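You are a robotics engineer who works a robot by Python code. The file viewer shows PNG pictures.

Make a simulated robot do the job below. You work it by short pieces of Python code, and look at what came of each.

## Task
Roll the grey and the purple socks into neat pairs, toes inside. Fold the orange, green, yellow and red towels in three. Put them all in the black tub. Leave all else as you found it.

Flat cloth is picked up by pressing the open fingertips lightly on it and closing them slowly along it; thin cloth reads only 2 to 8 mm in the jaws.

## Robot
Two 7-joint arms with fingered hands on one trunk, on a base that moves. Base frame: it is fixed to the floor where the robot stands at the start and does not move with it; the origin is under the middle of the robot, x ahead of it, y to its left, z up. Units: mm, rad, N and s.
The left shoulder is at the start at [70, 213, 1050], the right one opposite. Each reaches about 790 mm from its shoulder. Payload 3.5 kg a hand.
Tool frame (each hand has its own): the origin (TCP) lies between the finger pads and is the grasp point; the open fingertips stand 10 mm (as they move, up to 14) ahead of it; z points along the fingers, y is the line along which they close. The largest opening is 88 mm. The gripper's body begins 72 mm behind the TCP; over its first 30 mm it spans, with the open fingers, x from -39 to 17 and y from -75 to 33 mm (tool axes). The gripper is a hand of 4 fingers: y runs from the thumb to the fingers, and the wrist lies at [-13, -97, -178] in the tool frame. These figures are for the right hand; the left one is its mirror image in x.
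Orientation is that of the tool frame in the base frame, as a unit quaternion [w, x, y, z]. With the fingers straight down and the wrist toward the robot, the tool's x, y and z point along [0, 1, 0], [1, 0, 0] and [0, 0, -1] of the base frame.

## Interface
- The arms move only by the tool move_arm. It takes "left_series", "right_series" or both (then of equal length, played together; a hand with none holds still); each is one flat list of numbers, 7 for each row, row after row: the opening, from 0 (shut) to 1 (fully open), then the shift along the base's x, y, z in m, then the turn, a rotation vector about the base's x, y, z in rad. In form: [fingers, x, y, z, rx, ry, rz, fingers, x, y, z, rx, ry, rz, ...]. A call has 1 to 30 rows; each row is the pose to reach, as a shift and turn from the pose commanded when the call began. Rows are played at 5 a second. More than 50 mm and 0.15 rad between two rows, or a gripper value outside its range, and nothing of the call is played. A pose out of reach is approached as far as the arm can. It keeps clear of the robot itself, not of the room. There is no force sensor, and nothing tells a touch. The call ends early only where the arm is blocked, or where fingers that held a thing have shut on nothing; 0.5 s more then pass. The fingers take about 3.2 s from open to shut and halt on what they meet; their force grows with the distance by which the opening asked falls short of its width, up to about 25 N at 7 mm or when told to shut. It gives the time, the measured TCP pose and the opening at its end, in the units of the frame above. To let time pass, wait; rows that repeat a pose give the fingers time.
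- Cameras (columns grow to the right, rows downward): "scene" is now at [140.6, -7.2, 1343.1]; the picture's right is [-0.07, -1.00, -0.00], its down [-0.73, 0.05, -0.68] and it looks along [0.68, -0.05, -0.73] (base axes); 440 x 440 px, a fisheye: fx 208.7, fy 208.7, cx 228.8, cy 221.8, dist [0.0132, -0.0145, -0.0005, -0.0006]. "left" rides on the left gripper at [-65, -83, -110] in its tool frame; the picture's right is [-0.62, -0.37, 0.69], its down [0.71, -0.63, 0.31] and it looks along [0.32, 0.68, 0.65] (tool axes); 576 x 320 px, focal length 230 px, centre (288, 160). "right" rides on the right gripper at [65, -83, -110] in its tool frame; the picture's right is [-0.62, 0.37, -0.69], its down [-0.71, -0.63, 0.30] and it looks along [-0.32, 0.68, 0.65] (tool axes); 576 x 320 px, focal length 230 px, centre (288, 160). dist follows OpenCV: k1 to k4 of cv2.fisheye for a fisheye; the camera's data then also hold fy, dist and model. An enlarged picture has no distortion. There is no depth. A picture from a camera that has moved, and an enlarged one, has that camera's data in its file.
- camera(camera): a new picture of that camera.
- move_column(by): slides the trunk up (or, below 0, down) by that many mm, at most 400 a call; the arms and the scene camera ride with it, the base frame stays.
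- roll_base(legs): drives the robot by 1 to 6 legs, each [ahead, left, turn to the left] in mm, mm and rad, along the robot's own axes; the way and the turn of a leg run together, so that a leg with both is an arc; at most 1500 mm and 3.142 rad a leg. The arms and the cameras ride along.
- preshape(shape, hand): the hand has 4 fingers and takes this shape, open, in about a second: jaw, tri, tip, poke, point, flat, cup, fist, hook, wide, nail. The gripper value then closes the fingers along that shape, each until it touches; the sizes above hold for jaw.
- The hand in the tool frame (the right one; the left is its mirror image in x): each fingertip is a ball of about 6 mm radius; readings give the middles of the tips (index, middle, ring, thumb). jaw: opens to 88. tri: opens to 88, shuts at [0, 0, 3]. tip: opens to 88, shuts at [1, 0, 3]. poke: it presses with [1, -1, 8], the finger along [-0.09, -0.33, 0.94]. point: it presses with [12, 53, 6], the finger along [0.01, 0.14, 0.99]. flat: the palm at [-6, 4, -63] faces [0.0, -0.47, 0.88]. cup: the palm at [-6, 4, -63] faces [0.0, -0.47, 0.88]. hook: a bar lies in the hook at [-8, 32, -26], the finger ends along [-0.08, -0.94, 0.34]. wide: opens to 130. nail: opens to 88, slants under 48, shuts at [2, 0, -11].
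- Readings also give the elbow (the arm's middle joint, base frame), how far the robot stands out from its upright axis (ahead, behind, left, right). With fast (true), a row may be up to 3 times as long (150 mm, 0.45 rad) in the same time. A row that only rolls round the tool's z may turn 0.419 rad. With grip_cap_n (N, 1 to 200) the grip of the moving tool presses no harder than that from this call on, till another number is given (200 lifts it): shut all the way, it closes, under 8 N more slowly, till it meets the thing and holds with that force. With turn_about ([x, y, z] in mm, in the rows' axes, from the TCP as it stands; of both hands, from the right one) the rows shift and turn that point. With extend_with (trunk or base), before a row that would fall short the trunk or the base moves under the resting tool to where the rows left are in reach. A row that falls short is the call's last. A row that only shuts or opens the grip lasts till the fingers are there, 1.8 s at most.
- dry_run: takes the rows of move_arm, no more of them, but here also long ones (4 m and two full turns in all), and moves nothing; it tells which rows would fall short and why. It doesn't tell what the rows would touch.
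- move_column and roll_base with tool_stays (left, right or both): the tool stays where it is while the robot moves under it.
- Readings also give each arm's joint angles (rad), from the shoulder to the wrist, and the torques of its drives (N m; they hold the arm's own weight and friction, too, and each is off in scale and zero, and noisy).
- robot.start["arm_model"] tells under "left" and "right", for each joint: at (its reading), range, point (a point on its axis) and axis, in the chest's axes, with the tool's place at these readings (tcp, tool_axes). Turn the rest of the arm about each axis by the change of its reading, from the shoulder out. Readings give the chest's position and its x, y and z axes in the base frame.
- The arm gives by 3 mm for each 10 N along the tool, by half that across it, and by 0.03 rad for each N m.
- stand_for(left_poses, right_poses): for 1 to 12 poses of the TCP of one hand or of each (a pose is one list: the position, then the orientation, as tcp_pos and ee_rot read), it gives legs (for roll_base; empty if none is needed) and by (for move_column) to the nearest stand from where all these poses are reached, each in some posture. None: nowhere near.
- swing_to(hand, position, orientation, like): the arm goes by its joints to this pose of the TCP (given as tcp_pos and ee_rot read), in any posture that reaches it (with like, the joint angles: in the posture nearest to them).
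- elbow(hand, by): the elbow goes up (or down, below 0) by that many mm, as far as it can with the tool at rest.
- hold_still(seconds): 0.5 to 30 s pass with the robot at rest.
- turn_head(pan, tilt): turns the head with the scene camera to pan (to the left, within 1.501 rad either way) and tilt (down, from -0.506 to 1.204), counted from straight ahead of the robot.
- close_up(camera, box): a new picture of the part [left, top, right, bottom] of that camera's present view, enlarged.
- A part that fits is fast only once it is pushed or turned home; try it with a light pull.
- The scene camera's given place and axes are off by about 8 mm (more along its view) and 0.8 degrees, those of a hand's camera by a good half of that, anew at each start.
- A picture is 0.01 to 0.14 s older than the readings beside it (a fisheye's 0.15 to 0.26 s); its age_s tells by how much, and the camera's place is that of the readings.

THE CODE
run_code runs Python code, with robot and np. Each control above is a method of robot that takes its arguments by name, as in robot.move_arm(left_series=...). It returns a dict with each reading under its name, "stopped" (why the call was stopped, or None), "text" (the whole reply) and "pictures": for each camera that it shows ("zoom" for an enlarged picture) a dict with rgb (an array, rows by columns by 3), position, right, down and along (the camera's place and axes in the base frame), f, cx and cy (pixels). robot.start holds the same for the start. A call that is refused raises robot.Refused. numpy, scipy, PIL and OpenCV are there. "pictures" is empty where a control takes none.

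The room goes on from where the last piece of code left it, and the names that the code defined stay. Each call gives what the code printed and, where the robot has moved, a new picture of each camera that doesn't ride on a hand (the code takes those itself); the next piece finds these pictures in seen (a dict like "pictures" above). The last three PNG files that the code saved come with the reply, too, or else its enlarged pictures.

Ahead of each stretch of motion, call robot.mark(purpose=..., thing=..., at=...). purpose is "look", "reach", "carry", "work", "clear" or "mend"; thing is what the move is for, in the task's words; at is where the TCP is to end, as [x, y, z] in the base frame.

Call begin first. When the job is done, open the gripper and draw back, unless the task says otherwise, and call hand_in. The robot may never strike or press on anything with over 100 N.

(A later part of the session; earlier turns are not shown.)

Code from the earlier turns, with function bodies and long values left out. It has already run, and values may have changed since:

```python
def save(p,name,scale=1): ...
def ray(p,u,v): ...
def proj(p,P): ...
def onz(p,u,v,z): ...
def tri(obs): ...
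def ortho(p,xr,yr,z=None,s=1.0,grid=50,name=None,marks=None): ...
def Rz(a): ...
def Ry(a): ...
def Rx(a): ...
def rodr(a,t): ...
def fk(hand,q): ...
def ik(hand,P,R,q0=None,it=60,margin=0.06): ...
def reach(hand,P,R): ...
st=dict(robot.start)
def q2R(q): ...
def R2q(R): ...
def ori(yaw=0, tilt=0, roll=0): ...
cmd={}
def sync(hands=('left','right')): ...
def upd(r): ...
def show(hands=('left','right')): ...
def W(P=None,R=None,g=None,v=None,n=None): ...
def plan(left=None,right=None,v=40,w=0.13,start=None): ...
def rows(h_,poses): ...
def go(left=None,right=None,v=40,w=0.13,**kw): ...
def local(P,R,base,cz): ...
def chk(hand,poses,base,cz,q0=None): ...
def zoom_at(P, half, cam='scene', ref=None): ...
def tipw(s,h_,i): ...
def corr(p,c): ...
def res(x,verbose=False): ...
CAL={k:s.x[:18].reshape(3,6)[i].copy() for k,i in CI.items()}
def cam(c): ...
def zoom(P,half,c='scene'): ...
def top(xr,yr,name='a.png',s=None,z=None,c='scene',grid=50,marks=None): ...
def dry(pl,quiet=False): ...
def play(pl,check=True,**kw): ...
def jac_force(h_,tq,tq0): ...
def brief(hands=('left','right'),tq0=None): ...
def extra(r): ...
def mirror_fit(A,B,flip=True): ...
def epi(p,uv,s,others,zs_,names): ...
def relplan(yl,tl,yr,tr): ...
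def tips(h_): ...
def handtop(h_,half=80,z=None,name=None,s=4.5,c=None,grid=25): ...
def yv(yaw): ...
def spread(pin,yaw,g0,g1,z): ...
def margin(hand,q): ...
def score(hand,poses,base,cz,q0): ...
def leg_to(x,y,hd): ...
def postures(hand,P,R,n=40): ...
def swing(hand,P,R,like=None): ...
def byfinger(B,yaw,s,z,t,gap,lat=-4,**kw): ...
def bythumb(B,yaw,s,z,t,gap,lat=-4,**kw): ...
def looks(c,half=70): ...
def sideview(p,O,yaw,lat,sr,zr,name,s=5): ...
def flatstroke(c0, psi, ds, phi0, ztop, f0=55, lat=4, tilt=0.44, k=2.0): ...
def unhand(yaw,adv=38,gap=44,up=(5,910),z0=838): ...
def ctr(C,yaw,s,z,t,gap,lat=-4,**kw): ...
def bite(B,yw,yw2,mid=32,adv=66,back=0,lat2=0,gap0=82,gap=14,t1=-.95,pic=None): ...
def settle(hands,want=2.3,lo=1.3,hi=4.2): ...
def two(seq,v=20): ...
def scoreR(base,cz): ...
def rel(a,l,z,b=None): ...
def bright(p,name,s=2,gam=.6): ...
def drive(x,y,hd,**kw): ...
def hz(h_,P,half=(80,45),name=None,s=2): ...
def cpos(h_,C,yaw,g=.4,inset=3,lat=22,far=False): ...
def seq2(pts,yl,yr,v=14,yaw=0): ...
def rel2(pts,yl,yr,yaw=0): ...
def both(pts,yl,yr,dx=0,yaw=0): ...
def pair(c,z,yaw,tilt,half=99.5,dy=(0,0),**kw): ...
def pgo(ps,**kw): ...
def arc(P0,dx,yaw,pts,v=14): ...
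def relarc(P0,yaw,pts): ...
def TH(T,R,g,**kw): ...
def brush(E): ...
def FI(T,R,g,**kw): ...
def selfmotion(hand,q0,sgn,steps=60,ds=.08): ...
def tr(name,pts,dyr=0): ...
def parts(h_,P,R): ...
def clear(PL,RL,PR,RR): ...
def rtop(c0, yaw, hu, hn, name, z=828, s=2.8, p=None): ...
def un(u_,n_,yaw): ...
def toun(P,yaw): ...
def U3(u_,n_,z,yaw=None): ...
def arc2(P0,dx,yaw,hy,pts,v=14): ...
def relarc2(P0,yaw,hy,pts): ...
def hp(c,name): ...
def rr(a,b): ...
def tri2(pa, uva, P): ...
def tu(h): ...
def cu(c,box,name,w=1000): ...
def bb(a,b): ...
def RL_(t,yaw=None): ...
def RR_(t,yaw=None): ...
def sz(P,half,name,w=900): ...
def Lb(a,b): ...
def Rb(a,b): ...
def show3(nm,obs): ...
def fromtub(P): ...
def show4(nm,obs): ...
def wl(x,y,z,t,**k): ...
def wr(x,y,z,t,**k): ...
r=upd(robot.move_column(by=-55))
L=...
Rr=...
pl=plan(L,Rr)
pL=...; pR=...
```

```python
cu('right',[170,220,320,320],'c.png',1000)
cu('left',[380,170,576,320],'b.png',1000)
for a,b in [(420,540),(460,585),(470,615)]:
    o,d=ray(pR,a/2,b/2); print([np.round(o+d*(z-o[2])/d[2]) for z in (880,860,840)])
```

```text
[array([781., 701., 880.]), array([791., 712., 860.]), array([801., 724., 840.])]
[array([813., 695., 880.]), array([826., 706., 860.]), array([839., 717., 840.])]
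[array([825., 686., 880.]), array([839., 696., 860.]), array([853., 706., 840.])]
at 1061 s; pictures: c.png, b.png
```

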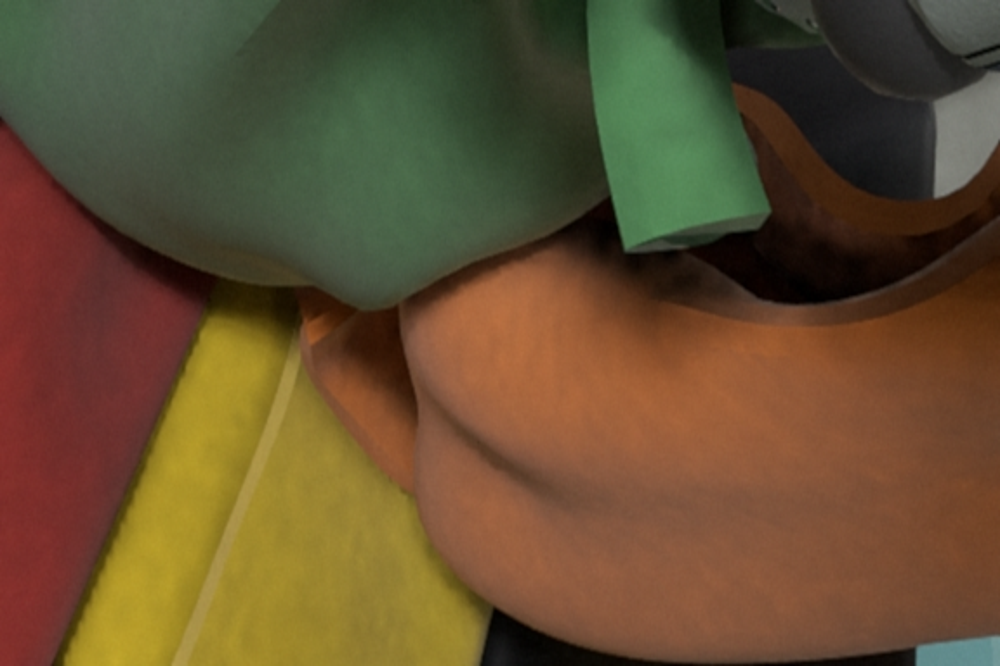

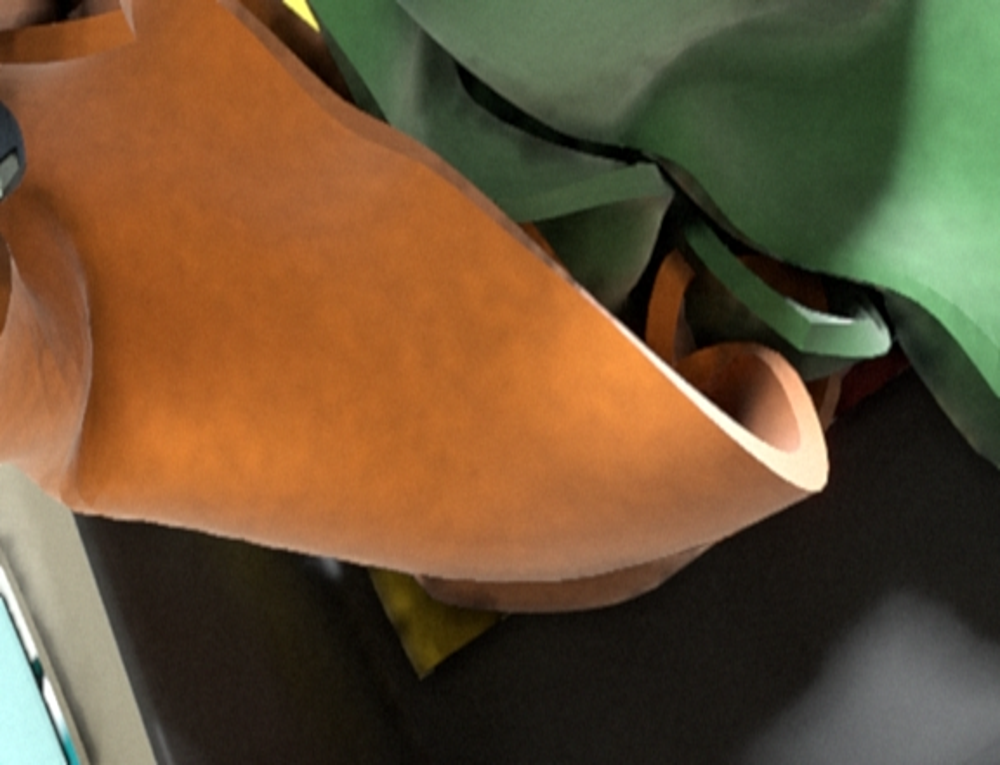

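```python
L=[wl(830,655,1035,.14,v=12),wl(831,622,1015,.14,v=12)]
Rr=[wr(740,678,1002,.27,v=12),wr(740,652,980,.24,v=12)]
pl=plan(L,Rr); c_=min(clear(a[0],a[1],b[0],b[1]) for a,b in zip(pl['left'],pl['right'])); print(c_)
if c_[0]>5 and dry(pl):
    play(pl); brief()
    pS=sz([770,700,880],120,'a.png')
    pL=hp('left','b.png'); pR=hp('right','c.png')
```

```text
(25, 5, 3)
DRY: every row is in reach
left cmd z 1015.0 err [ 0.  -1.3 -1.3] w 9.6 tips z [3.8 3.1 0.3 1.2] y [13.9 11.2  8.  -4.6] 
right cmd z 980.0 err [ 0.3 -0.5 -0.7] w 13.0 tips z [ 3.3  2.7  0.5 -0.4] y [12.1 11.8  7.9 -4.8]
at 1063 s; pictures: scene, a.png, b.png, c.png
```

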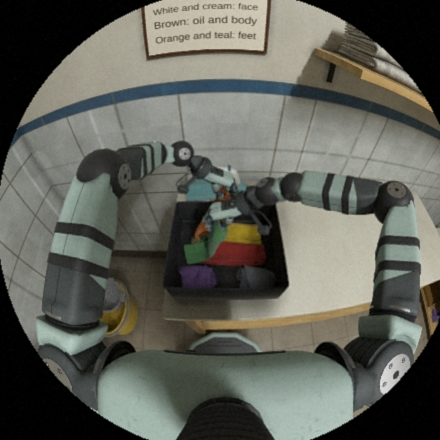

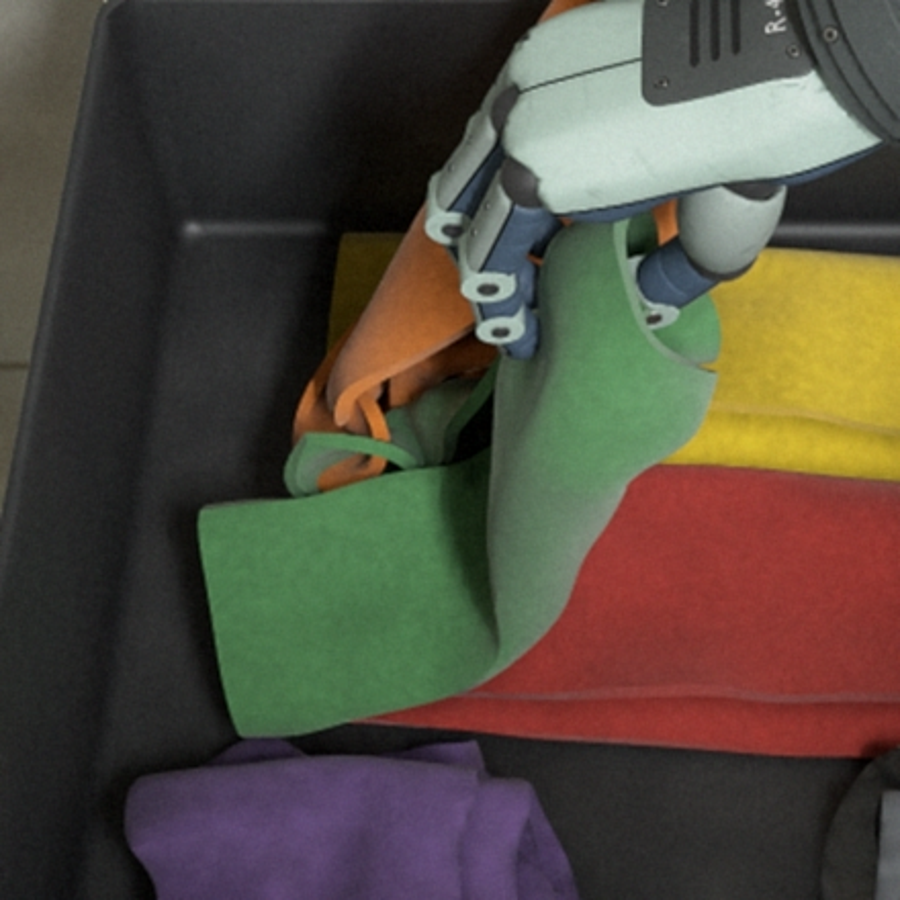

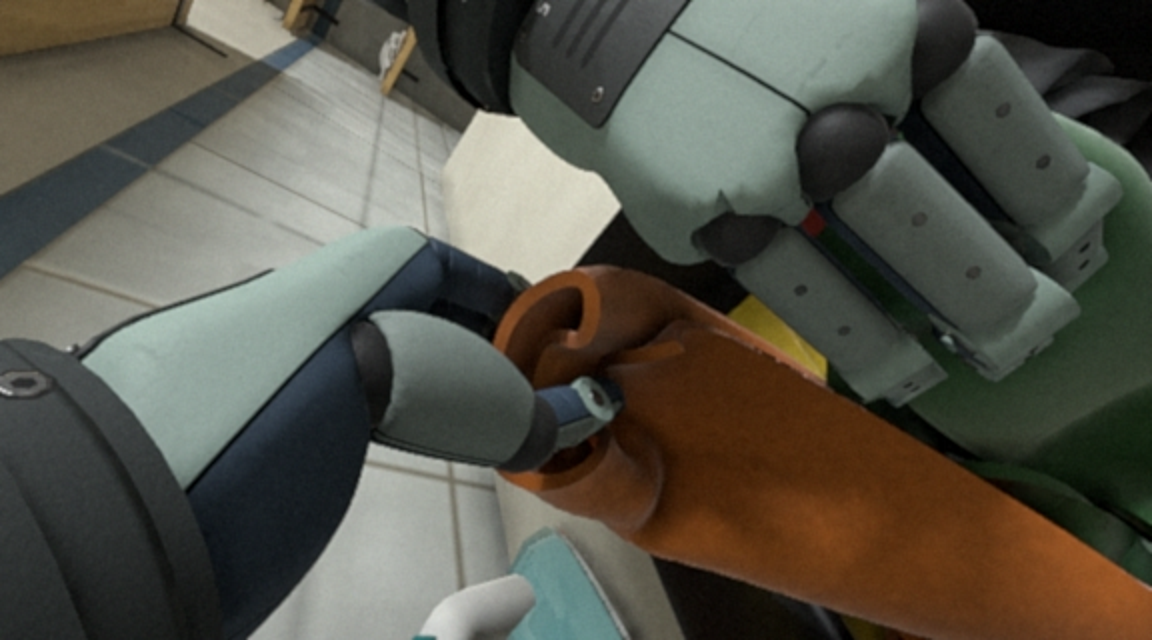

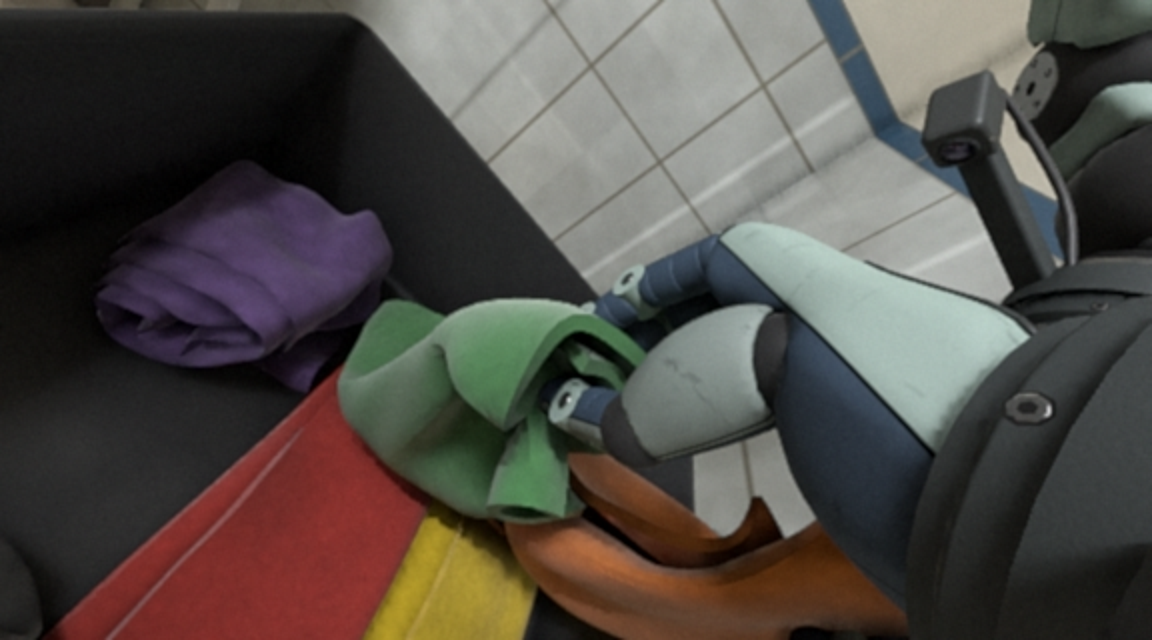

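```python
L=[wl(831,584,975,.1,v=12),wl(831,553,925,.04,v=12),wl(831,536,885,0,v=12),wl(831,531,868,-.02,v=9)]
Rr=[wr(740,616,945,.18,v=12),wr(740,588,903,.1,v=12),wr(740,572,874,.04,v=12),wr(740,567,862,0,v=9)]
pl=plan(L,Rr); c_=min(clear(a[0],a[1],b[0],b[1]) for a,b in zip(pl['left'],pl['right'])); print(c_)
if c_[0]>5 and dry(pl):
    play(pl); brief()
    pS=sz([780,630,860],160,'a.png')
    pL=hp('left','b.png'); pR=hp('right','c.png')
```

```text
(15, 0, 5)
DRY: every row is in reach
left cmd z 868.0 err [ 0.3  0.  -0.9] w 9.4 tips z [3.8 3.1 0.3 1.2] y [13.9 11.2  8.  -4.6] 
right cmd z 862.0 err [ 0.4 -0.3 -0.4] w 9.6 tips z [3.4 1.5 0.2 1.2] y [10.5  9.8  6.6 -6.5]
at 1067 s; pictures: scene, a.png, b.png, c.png
```

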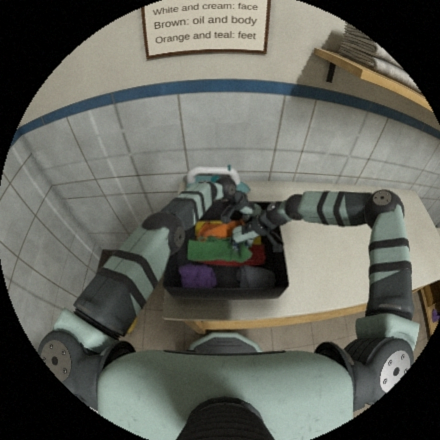

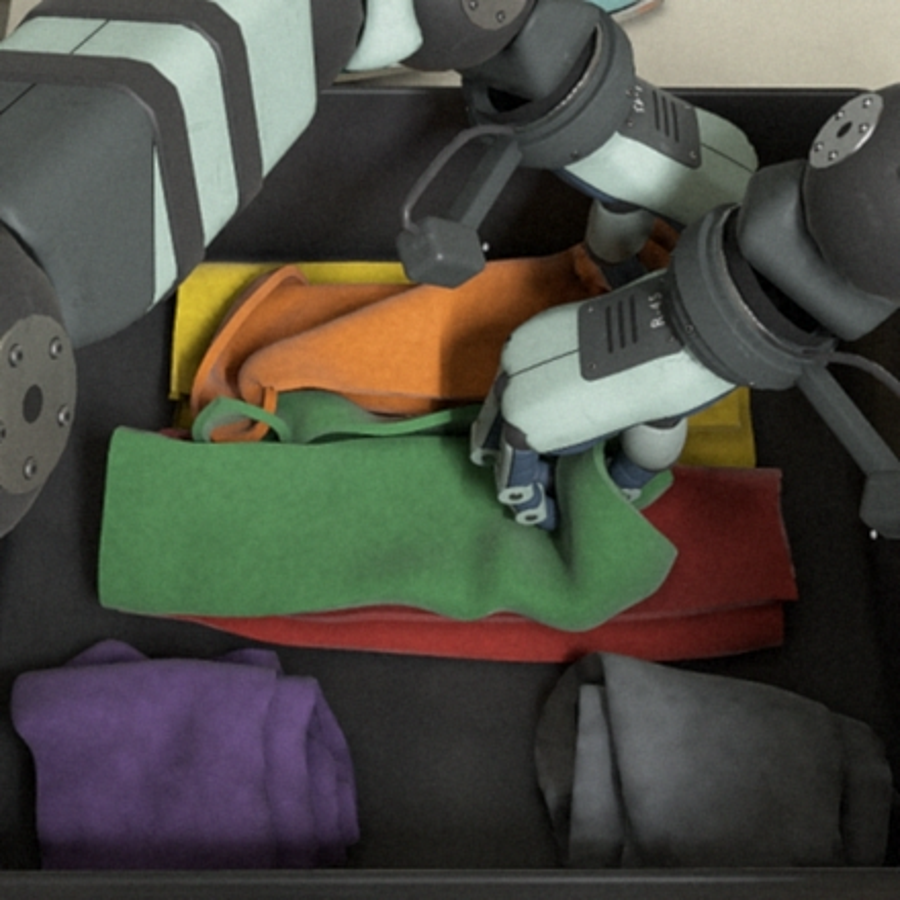

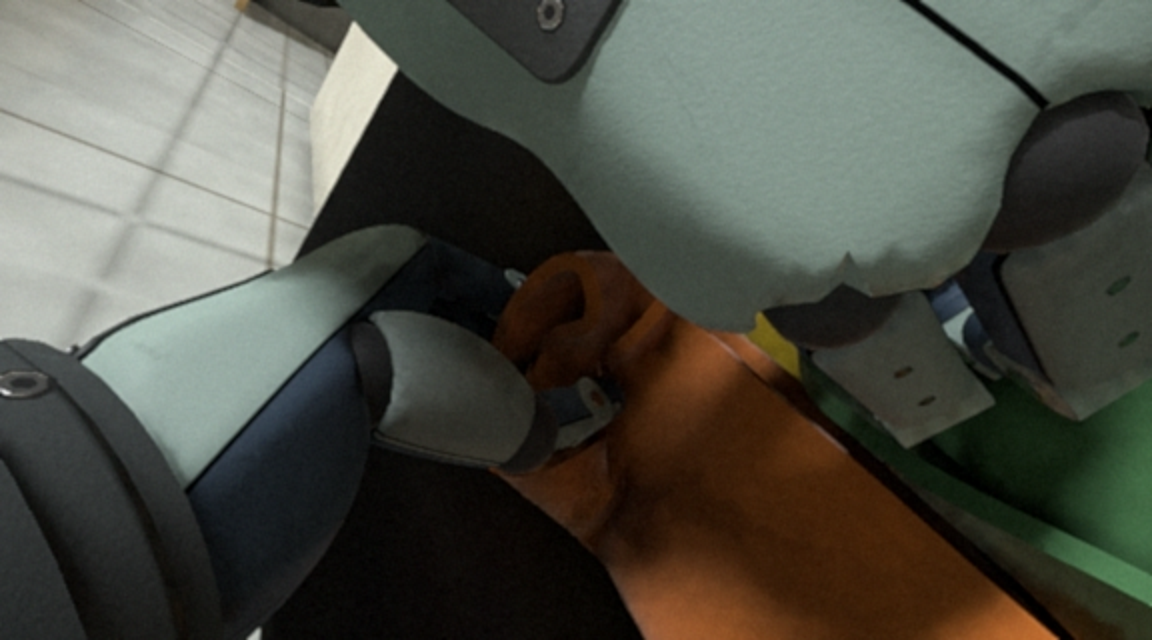

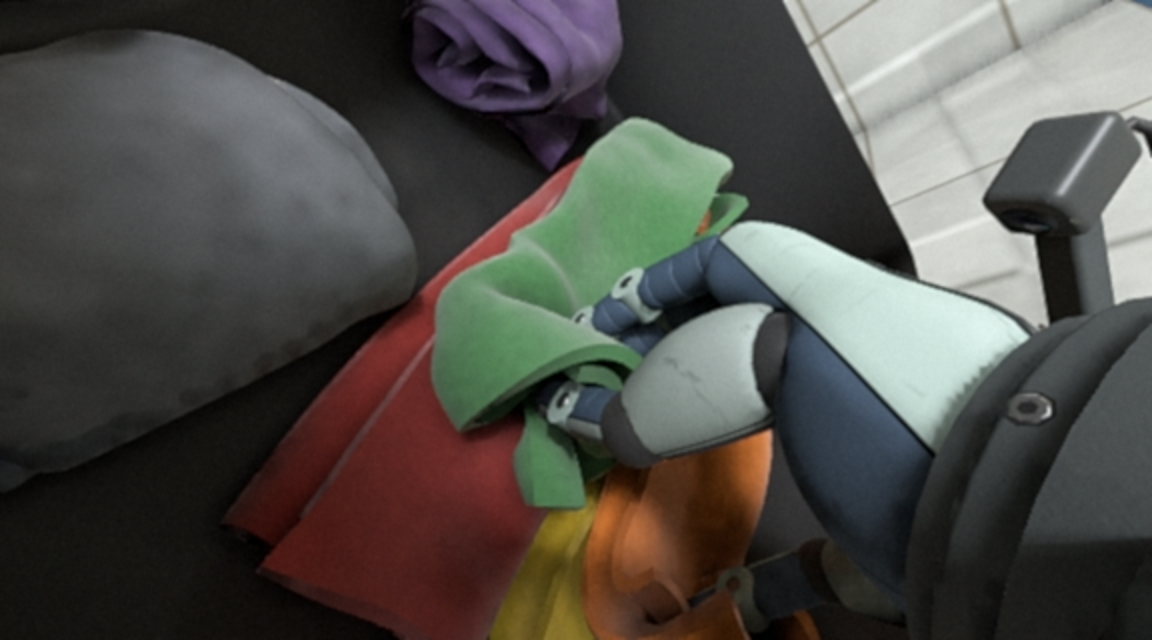

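```python
robot.mark(purpose="clear",thing="orange and green towels",at=[740.,520.,990.])
L=[TH([831,537,862],RL_(.15,0),.3,n=5),TH([831,515,862],RL_(.28,0),.3,v=8),TH([829,520,900],RL_(.28,0),.3,v=15),W([815,560,975],ori(-1.2,.15),.4,v=30),W([805,700,990],ori(-.6,0),.4,v=40)]
Rr=[FI([740,574,859],RR_(-.08,0),.35,n=5),FI([740,550,860],RR_(-.15,0),.35,v=8),FI([738,545,898],RR_(-.15,0),.35,v=15),W([722,505,975],ori(1.3,-.05),.35,v=30),W([770,500,1000],ori(.6,0),.2,v=40)]
pl=plan(L,Rr); cs=[clear(a[0],a[1],b[0],b[1]) for a,b in zip(pl['left'],pl['right'])]; print(cs)
def tubclear(h,P,R,g):
    # least distance of the hand's spheres to the tub's walls (below the rim) 
    s=-1 if h=='left' else 1; o=44*g+6
    pts=parts(h,P,R)+[(P+R@np.array([s*x,y,z]),r) for x,y,z,r in [(5,o,3,7),(-23,o,0,7),(0,-o,2,7),(5,o+12,-30,10),(-23,o+12,-30,10),(0,-o-5,-25,11)]]
    best=1e9
    for c,r in pts:
        d=min(abs(c[0]-570),abs(c[0]-886),abs(c[1]-439),abs(c[1]-798))-3
        dd=np.hypot(d,max(0,c[2]-933))-r
        best=min(best,dd)
    return round(float(best))
print([tubclear('left',*p) for p in pl['left']]); print([tubclear('right',*p) for p in pl['right']]); dry(pl)
```

```text
[(14, 0, 5), (13, 0, 5), (11, 0, 5), (10, 0, 5), (9, 0, 5), (9, 0, 5), (9, 0, 5), (9, 0, 5), (12, 0, 5), (14, 0, 5), (17, 0, 5), (27, 0, 5), (28, 3, 5), (32, 3, 5), (40, 3, 5), (41, 5, 5), (50, 5, 5), (66, 5, 5), (88, 5, 5), (112, 5, 5), (138, 5, 5)]
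[11, 10, 10, 9, 9, 8, 8, 7, 14, 20, 23, 26, 30, 40, 52, 54, 56, 58, 60, 63, 66]
[36, 36, 37, 37, 38, 37, 36, 36, 38, 37, 38, 41, 45, 46, 52, 55, 59, 63, 67, 71, 75]
DRY: every row is in reach
at 1067 s; pictures: scene
```

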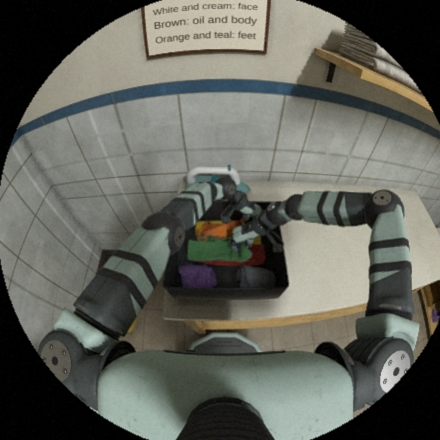

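```python
play(pl); brief()
print({k:v for k,v in st.items() if 'joint angles' in k or 'elbow' in k or 'chest p' in k or 'allow' in k or 'trunk' in k})
top((660,900),(450,800),'a.png',z=852,grid=25,s=3)
pL=hp('left','b.png'); pR=hp('right','c.png')
```

```text
left cmd z 990.0 err [-1.4  1.4  0.4] w 34.4 tips z [ 2.7  3.3 -0.2  2.2] y [ 23.8  22.7  23.7 -24.5] 
right cmd z 1000.0 err [ 0.3 -0.1 -0.6] w 17.7 tips z [ 2.8  2.6 -0.3  1.6] y [ 12.8  14.9  15.2 -11.9] 
{'left_joint angles': [2.351, -0.014, 0.173, 1.824, -0.183, 0.047, -0.461], 'left_elbow': [559.9, 829.3, 1403.9], 'right_joint angles': [2.082, 0.719, 0.934, 1.983, 0.637, 0.141, -0.958], 'right_elbow': [547.2, 236.2, 1318.1], 'trunk travel left (down, up)': [-780.0, 60.0], 'chest position': [264.5, 624.8, 1217.0], "left joints allow a turn about the tool's z of": [3.84, -0.873], "right joints allow a turn about the tool's z of": [2.269, -3.142]}
at 1072 s; pictures: scene, a.png, b.png, c.png
```

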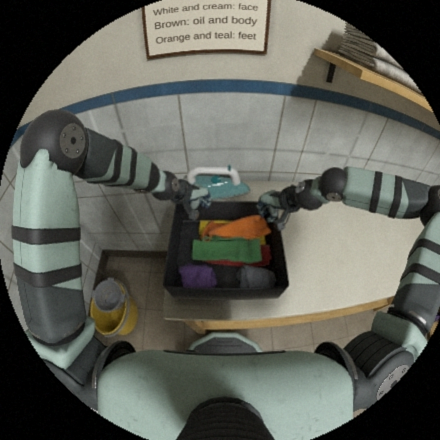

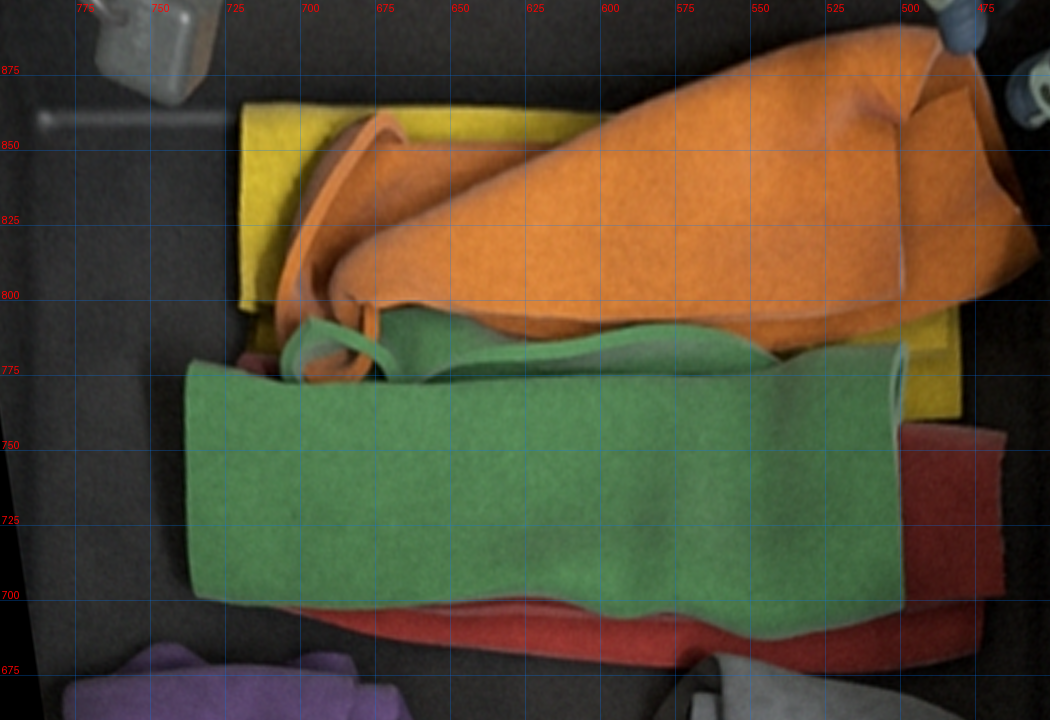

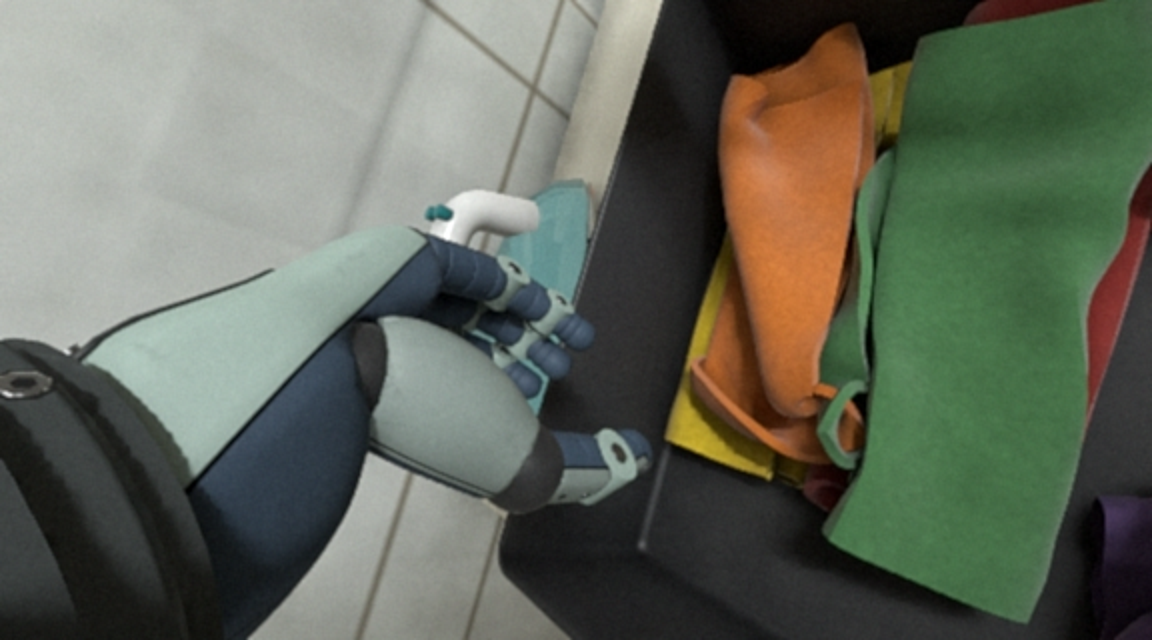

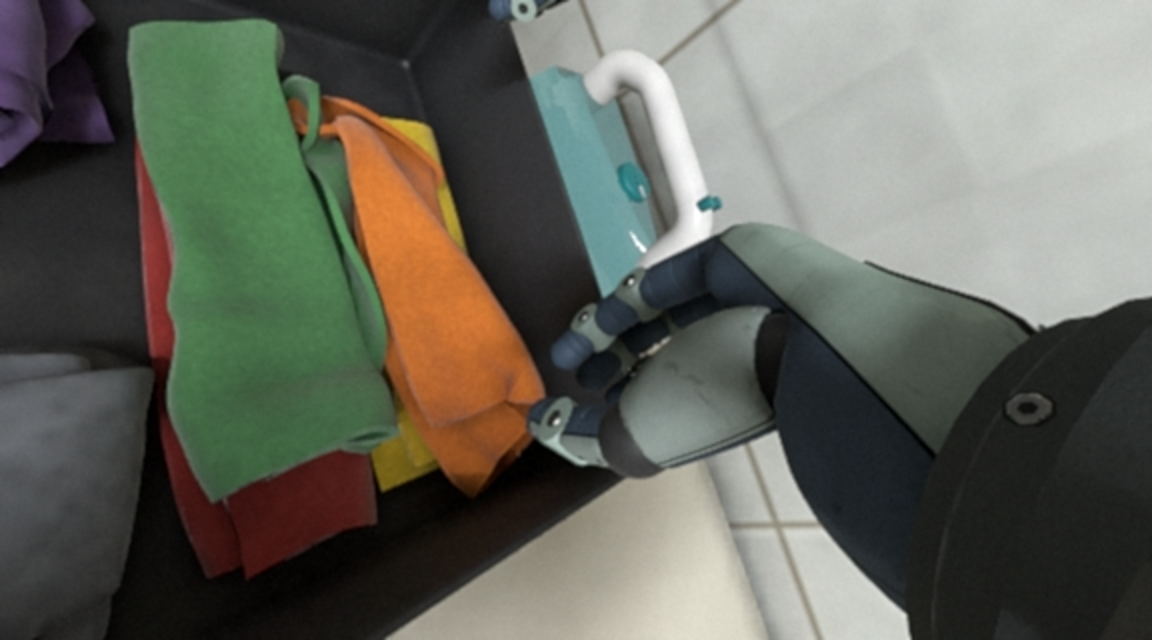

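```python
sz([825,680,858],60,'a.png',1000)
sz([835,500,858],65,'b.png',1000)
cu('left',[320,130,470,260],'c.png',1000)
```

```text
at 1072 s; pictures: a.png, b.png, c.png
```

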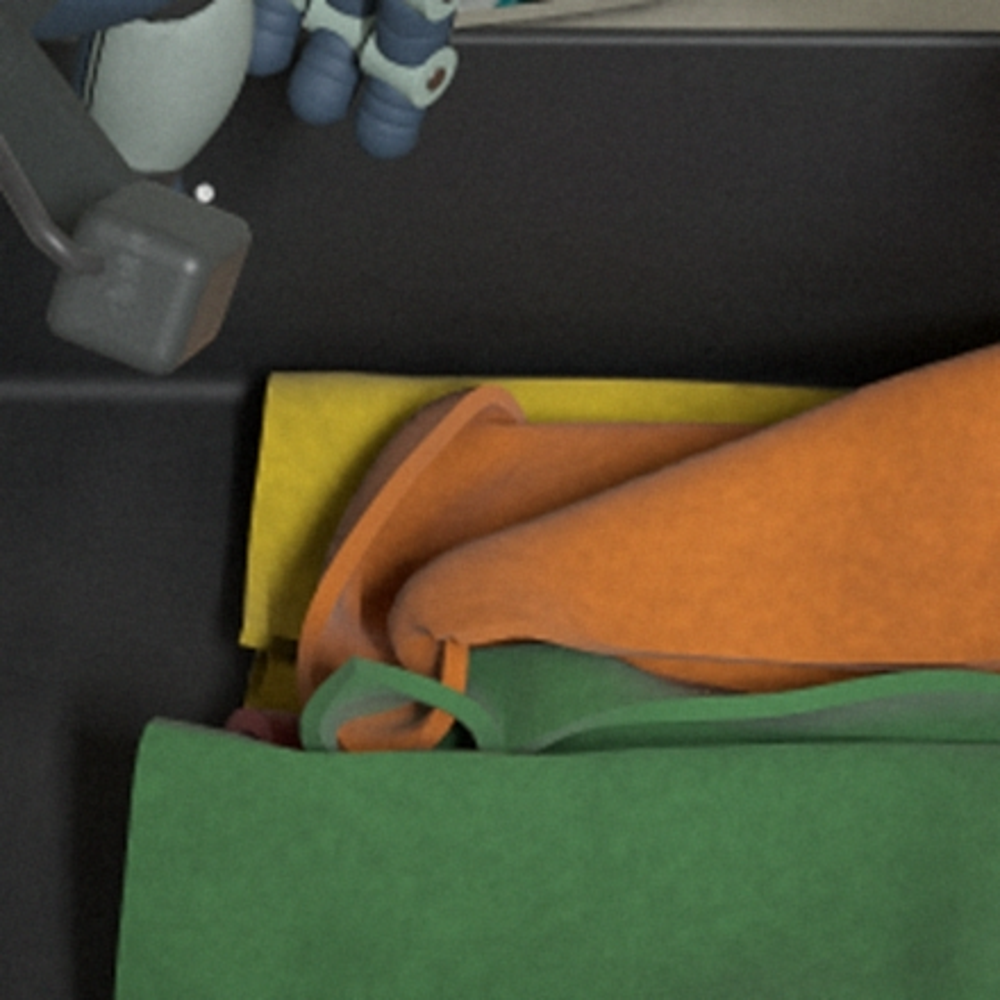

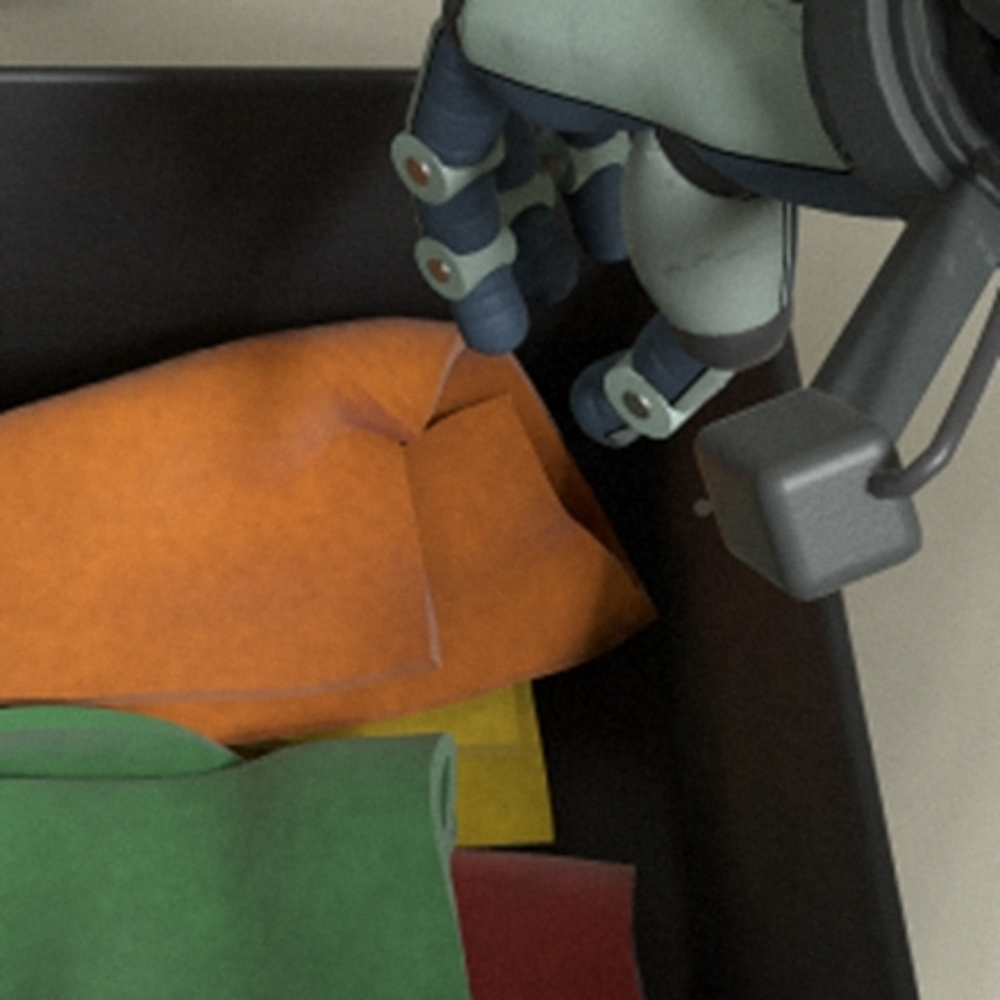

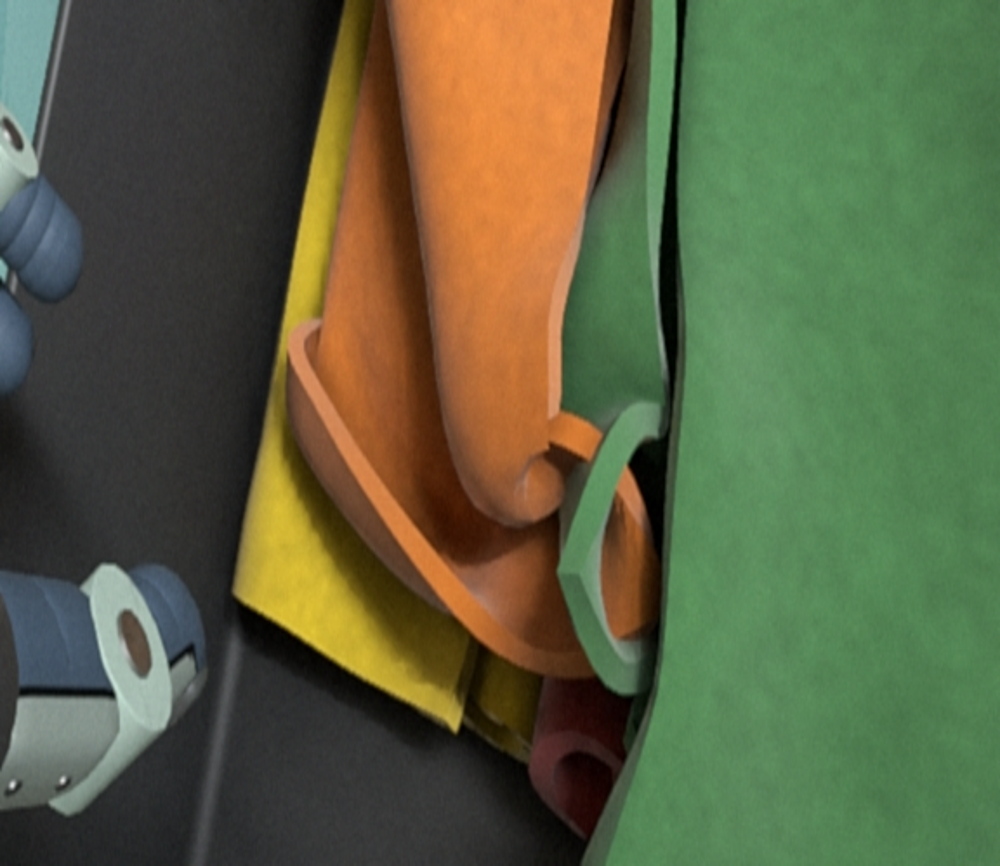

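```python
cu('right',[160,150,300,270],'a.png',1000)
cu('left',[340,0,470,110],'b.png',1000)
cu('right',[120,25,260,145],'c.png',1000)
```

```text
at 1072 s; pictures: a.png, b.png, c.png
```

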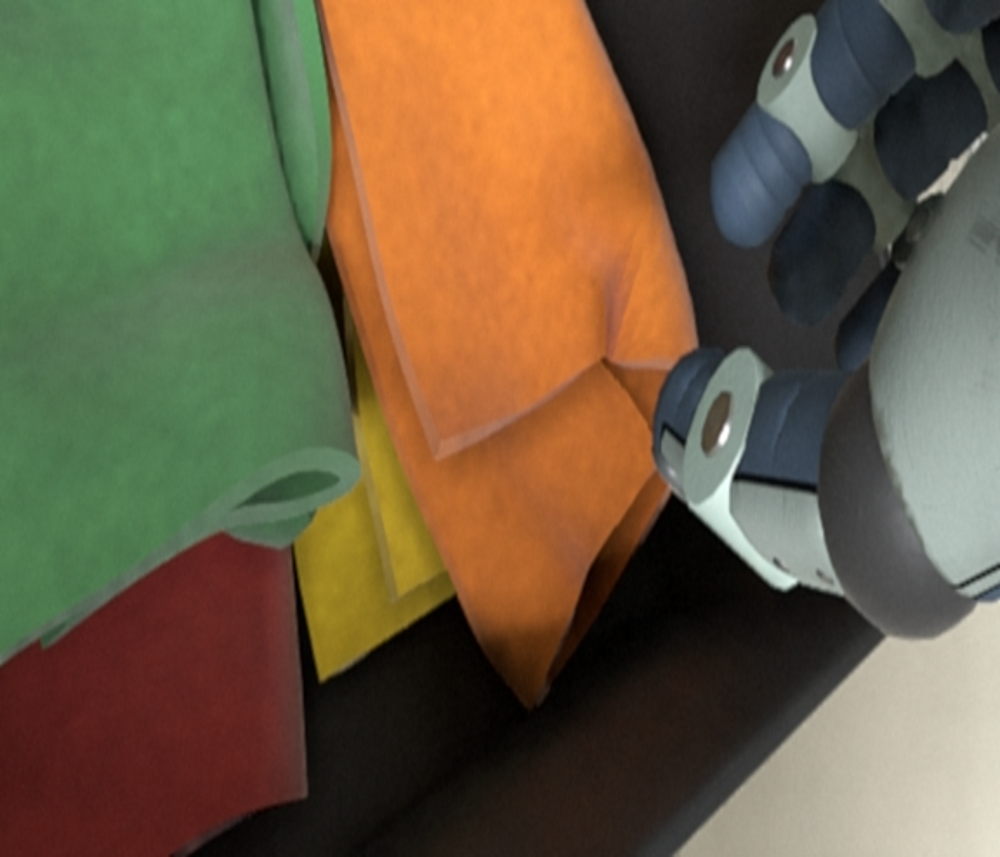

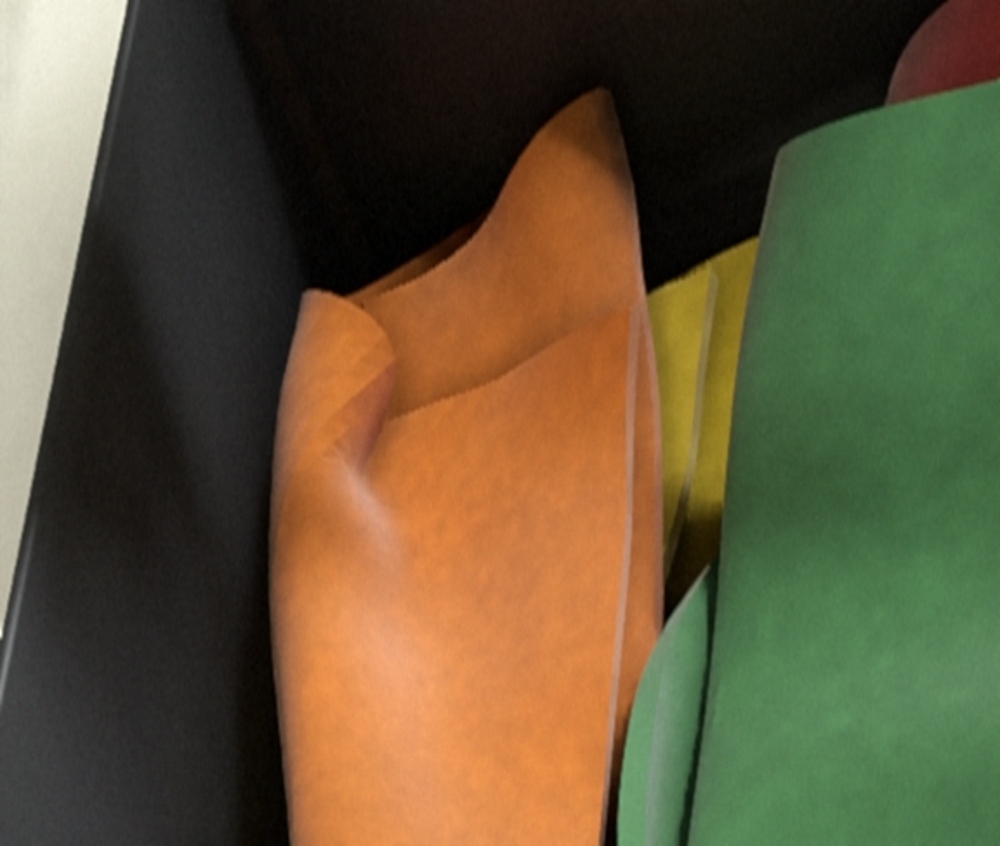

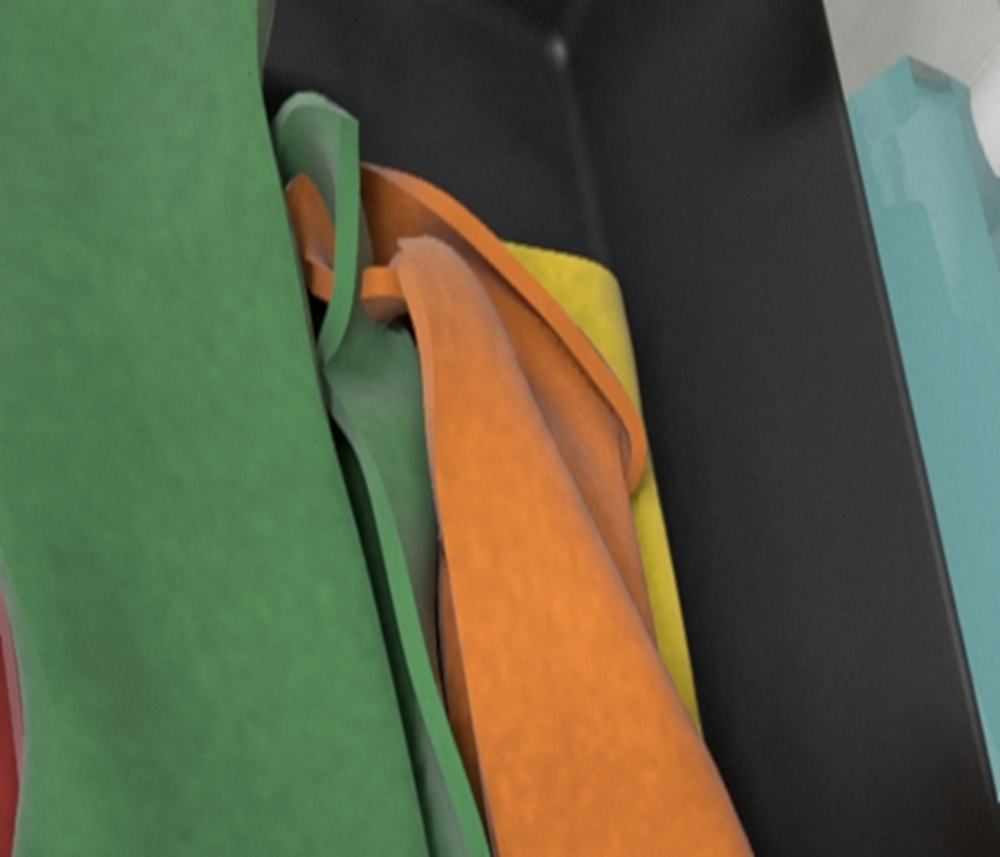

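```python
pSa=zoom([825,680,858],(60,60)); pSb=zoom([835,500,858],(65,65)); pL=cam('left'); pR=cam('right')
k=np.asarray(pSa['rgb']).shape[0]/1000
def box(b,w=1000): 
    return lambda a,c:(b[0]+a/w*(b[2]-b[0]), b[1]+c/w*(b[2]-b[0]))
L1=box([320,130,470,260]); R1=box([160,150,300,270]); L2=box([340,0,470,110]); R2=box([120,25,260,145])
show4('flap corner',[(pSb,438*k,665*k),(pR,*R1(440,457)),(pL,*L2(635,305))])
show4('kink',[(pSb,405*k,443*k),(pR,*R1(604,360))])
show4('packet corner',[(pSb,656*k,615*k),(pR,*R1(533,708)),(pL,*L2(602,88))])
show4('far ear',[(pSb,465*k,328*k),(pL,*L2(305,290))])
show4('green corner',[(pSb,450*k,735*k),(pR,*R1(358,465)),(pL,*L2(780,150))])
show4('yellow corner',[(pSb,553*k,842*k),(pR,*R1(320,682))])
show4('cuff far',[(pSa,483*k,390*k),(pL,*L1(292,345)),(pR,*R2(640,450))])
show4('green tip',[(pSa,355*k,660*k),(pL,*L1(560,573)),(pR,*R2(358,122))])
show4('nose',[(pSa,435*k,635*k),(pL,*L1(548,445)),(pR,*R2(400,240))])
show4('yellow far left',[(pSa,270*k,375*k),(pL,*L1(235,595))])
show4('yellow near left',[(pSa,242*k,645*k),(pL,*L1(458,730))])
```

```text
flap corner [803.7 498.6 860.7] [6.3, 1.4, 4.9]
kink [836.9 505.5 873.8] [4.0, 4.0]
packet corner [816.2 453.4 856.1] [3.8, 3.6, 7.3]
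far ear [855.1 493.7 885.2] [6.2, 6.2]
green corner [777.9 501.3 882.3] [9.6, 2.1, 7.6]
yellow corner [841.  452.  715.7] [3.5, 3.5]
cuff far [841.6 667.7 861.1] [11.1, 6.6, 4.8]
green tip [775.4 692.  891.5] [5.5, 0.8, 6.2]
nose [781.6 676.7 887.2] [3.8, 0.9, 4.2]
yellow far left [764.8 700.8 986. ] [2.6, 2.6]
yellow near left [797.2 718.3 851.8] [1.1, 1.1]
at 1072 s; pictures: 2172_zoom.png, 2174_zoom.png
```

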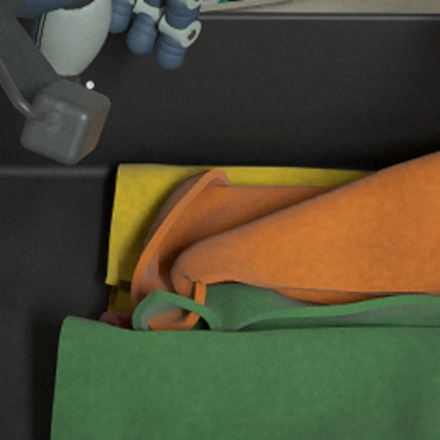

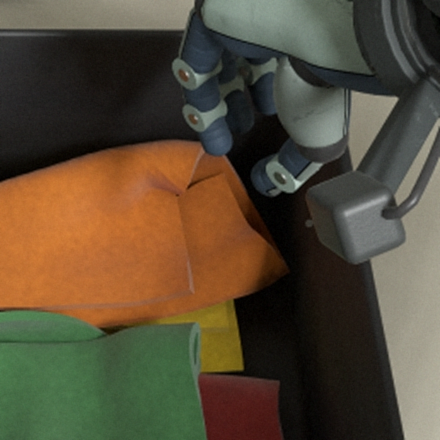

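```python
show4('flap corner',[(pR,*R1(440,457)),(pL,*L2(635,305))])
show4('packet corner',[(pR,*R1(533,708)),(pL,*L2(602,88))])
show4('green corner',[(pR,*R1(358,465)),(pL,*L2(780,150))])
show4('cuff far',[(pL,*L1(292,345)),(pR,*R2(640,450))])
show4('green tip',[(pL,*L1(560,573)),(pR,*R2(358,122))])
show4('nose',[(pL,*L1(548,445)),(pR,*R2(400,240))])
show4('yellow far left',[(pL,*L1(235,595)),(pR,*R2(615,270))])
show4('tub corner',[(pL,642/2,546/2),(pR,408/2,64/2)])
show4('green near left',[(pL,1028/2,620/2),(pR,130/2,25/2)])
show4('yellow flap corner',[(pR,*R1(395,598)),(pL,*L2(713,272))])
print(CAL['scene'])
```

```text
flap corner [805.8 498.3 863.3] [1.7, 1.7]
packet corner [817.2 454.  858.3] [5.4, 5.4]
green corner [780.9 501.2 886.9] [2.7, 2.7]
cuff far [837.9 665.4 857.4] [1.3, 1.3]
green tip [776.6 691.1 895.4] [3.3, 3.3]
nose [782.3 675.8 890.1] [2.2, 2.2]
yellow far left [843.  708.1 852.8] [4.8, 4.8]
tub corner [881.  790.2 825.7] [0.4, 0.4]
green near left [705.3 732.7 852.1] [0.1, 0.1]
yellow flap corner [804.3 477.8 841.8] [2.6, 2.6]
[ 1.92650154e+00  2.01798303e+00  5.35931412e+00  8.25380461e-03
  1.65986536e-02 -3.88781246e-03]
at 1072 s; pictures: none, as the robot has not moved
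```

```python
def dense(pts,n=30):
    pts=np.array(pts,float); t=np.r_[0,np.cumsum(np.linalg.norm(np.diff(pts,axis=0),axis=1))]; s=np.linspace(0,t[-1],n*len(pts))
    return np.c_[np.interp(s,t,pts[:,0]),np.interp(s,t,pts[:,1])]
def curve(pa,A,pb,B):
    B=dense(B); out=[]
    for a in A:
        best=min((tri([(pa,*a),(pb,*b)]) for b in B),key=lambda r:r[1][0]); out.append((best[0].tolist(),best[1][0]))
    return out
A=[L1(*q) for q in [(310,380),(355,470),(410,555),(470,620),(530,655),(575,660)]]
B=[R2(*q) for q in [(640,470),(632,420),(580,340),(510,260),(450,205),(400,175),(362,165)]]
for o in curve(pL,A,pR,B): print('cuff',o)
A=[(a/2,b/2) for a,b in [(858,170),(850,230),(838,290),(822,345)]]
B=[(a/2,b/2) for a,b in [(428,427),(405,380),(385,320),(362,250),(350,190),(345,140)]]
for o in curve(pL,A,pR,B): print('flap edge',o)
A=[(a/2,b/2) for a,b in [(900,130),(885,210),(875,290),(868,380),(852,480)]]
B=[(a/2,b/2) for a,b in [(392,400),(372,350),(345,290),(325,220),(302,150),(285,90),(278,35)]]
for o in curve(pL,A,pR,B): print('green far edge',o)
```

```text
cuff ([821.9, 672.9, 875.3], 0.0)
cuff ([809.3, 684.9, 879.5], 0.0)
cuff ([798.5, 694.5, 879.6], 0.1)
cuff ([790.2, 700.7, 875.3], 0.1)
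cuff ([786.5, 702.0, 873.5], 4.1)
cuff ([782.6, 700.1, 875.8], 6.5)
flap edge ([795.2, 546.8, 849.5], 0.0)
flap edge ([790.7, 583.9, 853.6], 0.0)
flap edge ([791.4, 615.4, 848.7], 0.0)
flap edge ([791.6, 646.3, 852.2], 0.0)
green far edge ([772.8, 541.0, 871.0], 0.0)
green far edge ([777.8, 572.1, 850.6], 0.1)
green far edge ([774.4, 614.8, 850.0], 0.0)
green far edge ([764.2, 662.1, 867.2], 0.0)
green far edge ([757.0, 704.9, 886.3], 0.0)
at 1072 s; pictures: none, as the robot has not moved
```

```python
RLc=ori(-2.05,0)
L=[W([813,683,925],RLc,.27,v=30),W([813,681,893],RLc,.27,v=14)]
Rr=[W([808,505,950],ori(1.45,0),.4,v=30),W([812,508,925],RR_(0,0),.4,v=14)]
pl=plan(L,Rr); print(min(clear(a[0],a[1],b[0],b[1]) for a,b in zip(pl['left'],pl['right'])),min(tubclear('left',*p) for p in pl['left']),min(tubclear('right',*p) for p in pl['right']))
print(tubclear('left',np.array([813,681,864.]),RLc,.27),tubclear('left',np.array([822,738,864.]),RL_(.2,0),.27))
robot.mark(purpose="mend",thing="orange towel",at=[813.,681.,865.])
play(pl); brief(); print([np.round(t,1).tolist() for t in tips('left')])
print({k:v for k,v in st.items() if 'joint angles' in k or 'elbow' in k or 'chest p' in k or 'allow' in k})
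pS=sz([800,640,860],130,'a.png')
pL=hp('left','b.png'); pR=hp('right','c.png')
```

```text
(74, 5, 5) 32 28
16 -18
left cmd z 893.0 err [ 1.2 -0.6 -0.3] w 24.4 tips z [3.1 2.8 0.6 1.6] y [ 18.6  17.4  19.5 -19.7] 
right cmd z 925.0 err [ 0.4 -0.3 -1.1] w 34.9 tips z [2.7 3.1 0.8 2.5] y [ 24.   23.4  23.7 -24.1] 
[[801.1, 666.3, 889.6], [814.4, 660.7, 889.8], [825.4, 652.5, 892.0], [822.8, 698.1, 891.1]]
{'left_joint angles': [1.583, 0.03, 0.276, 0.644, -0.759, -1.143, -1.37], 'left_elbow': [626.0, 839.0, 1193.0], 'right_joint angles': [1.82, 0.464, 0.778, 1.306, 0.291, -0.71, -1.908], 'right_elbow': [601.0, 299.0, 1263.8], 'chest position': [265.9, 624.5, 1216.7], "left joints allow a turn about the tool's z of": [0.349, -3.142], "right joints allow a turn about the tool's z of": [3.142, -1.222]}
at 1076 s; pictures: scene, a.png, b.png, c.png
```

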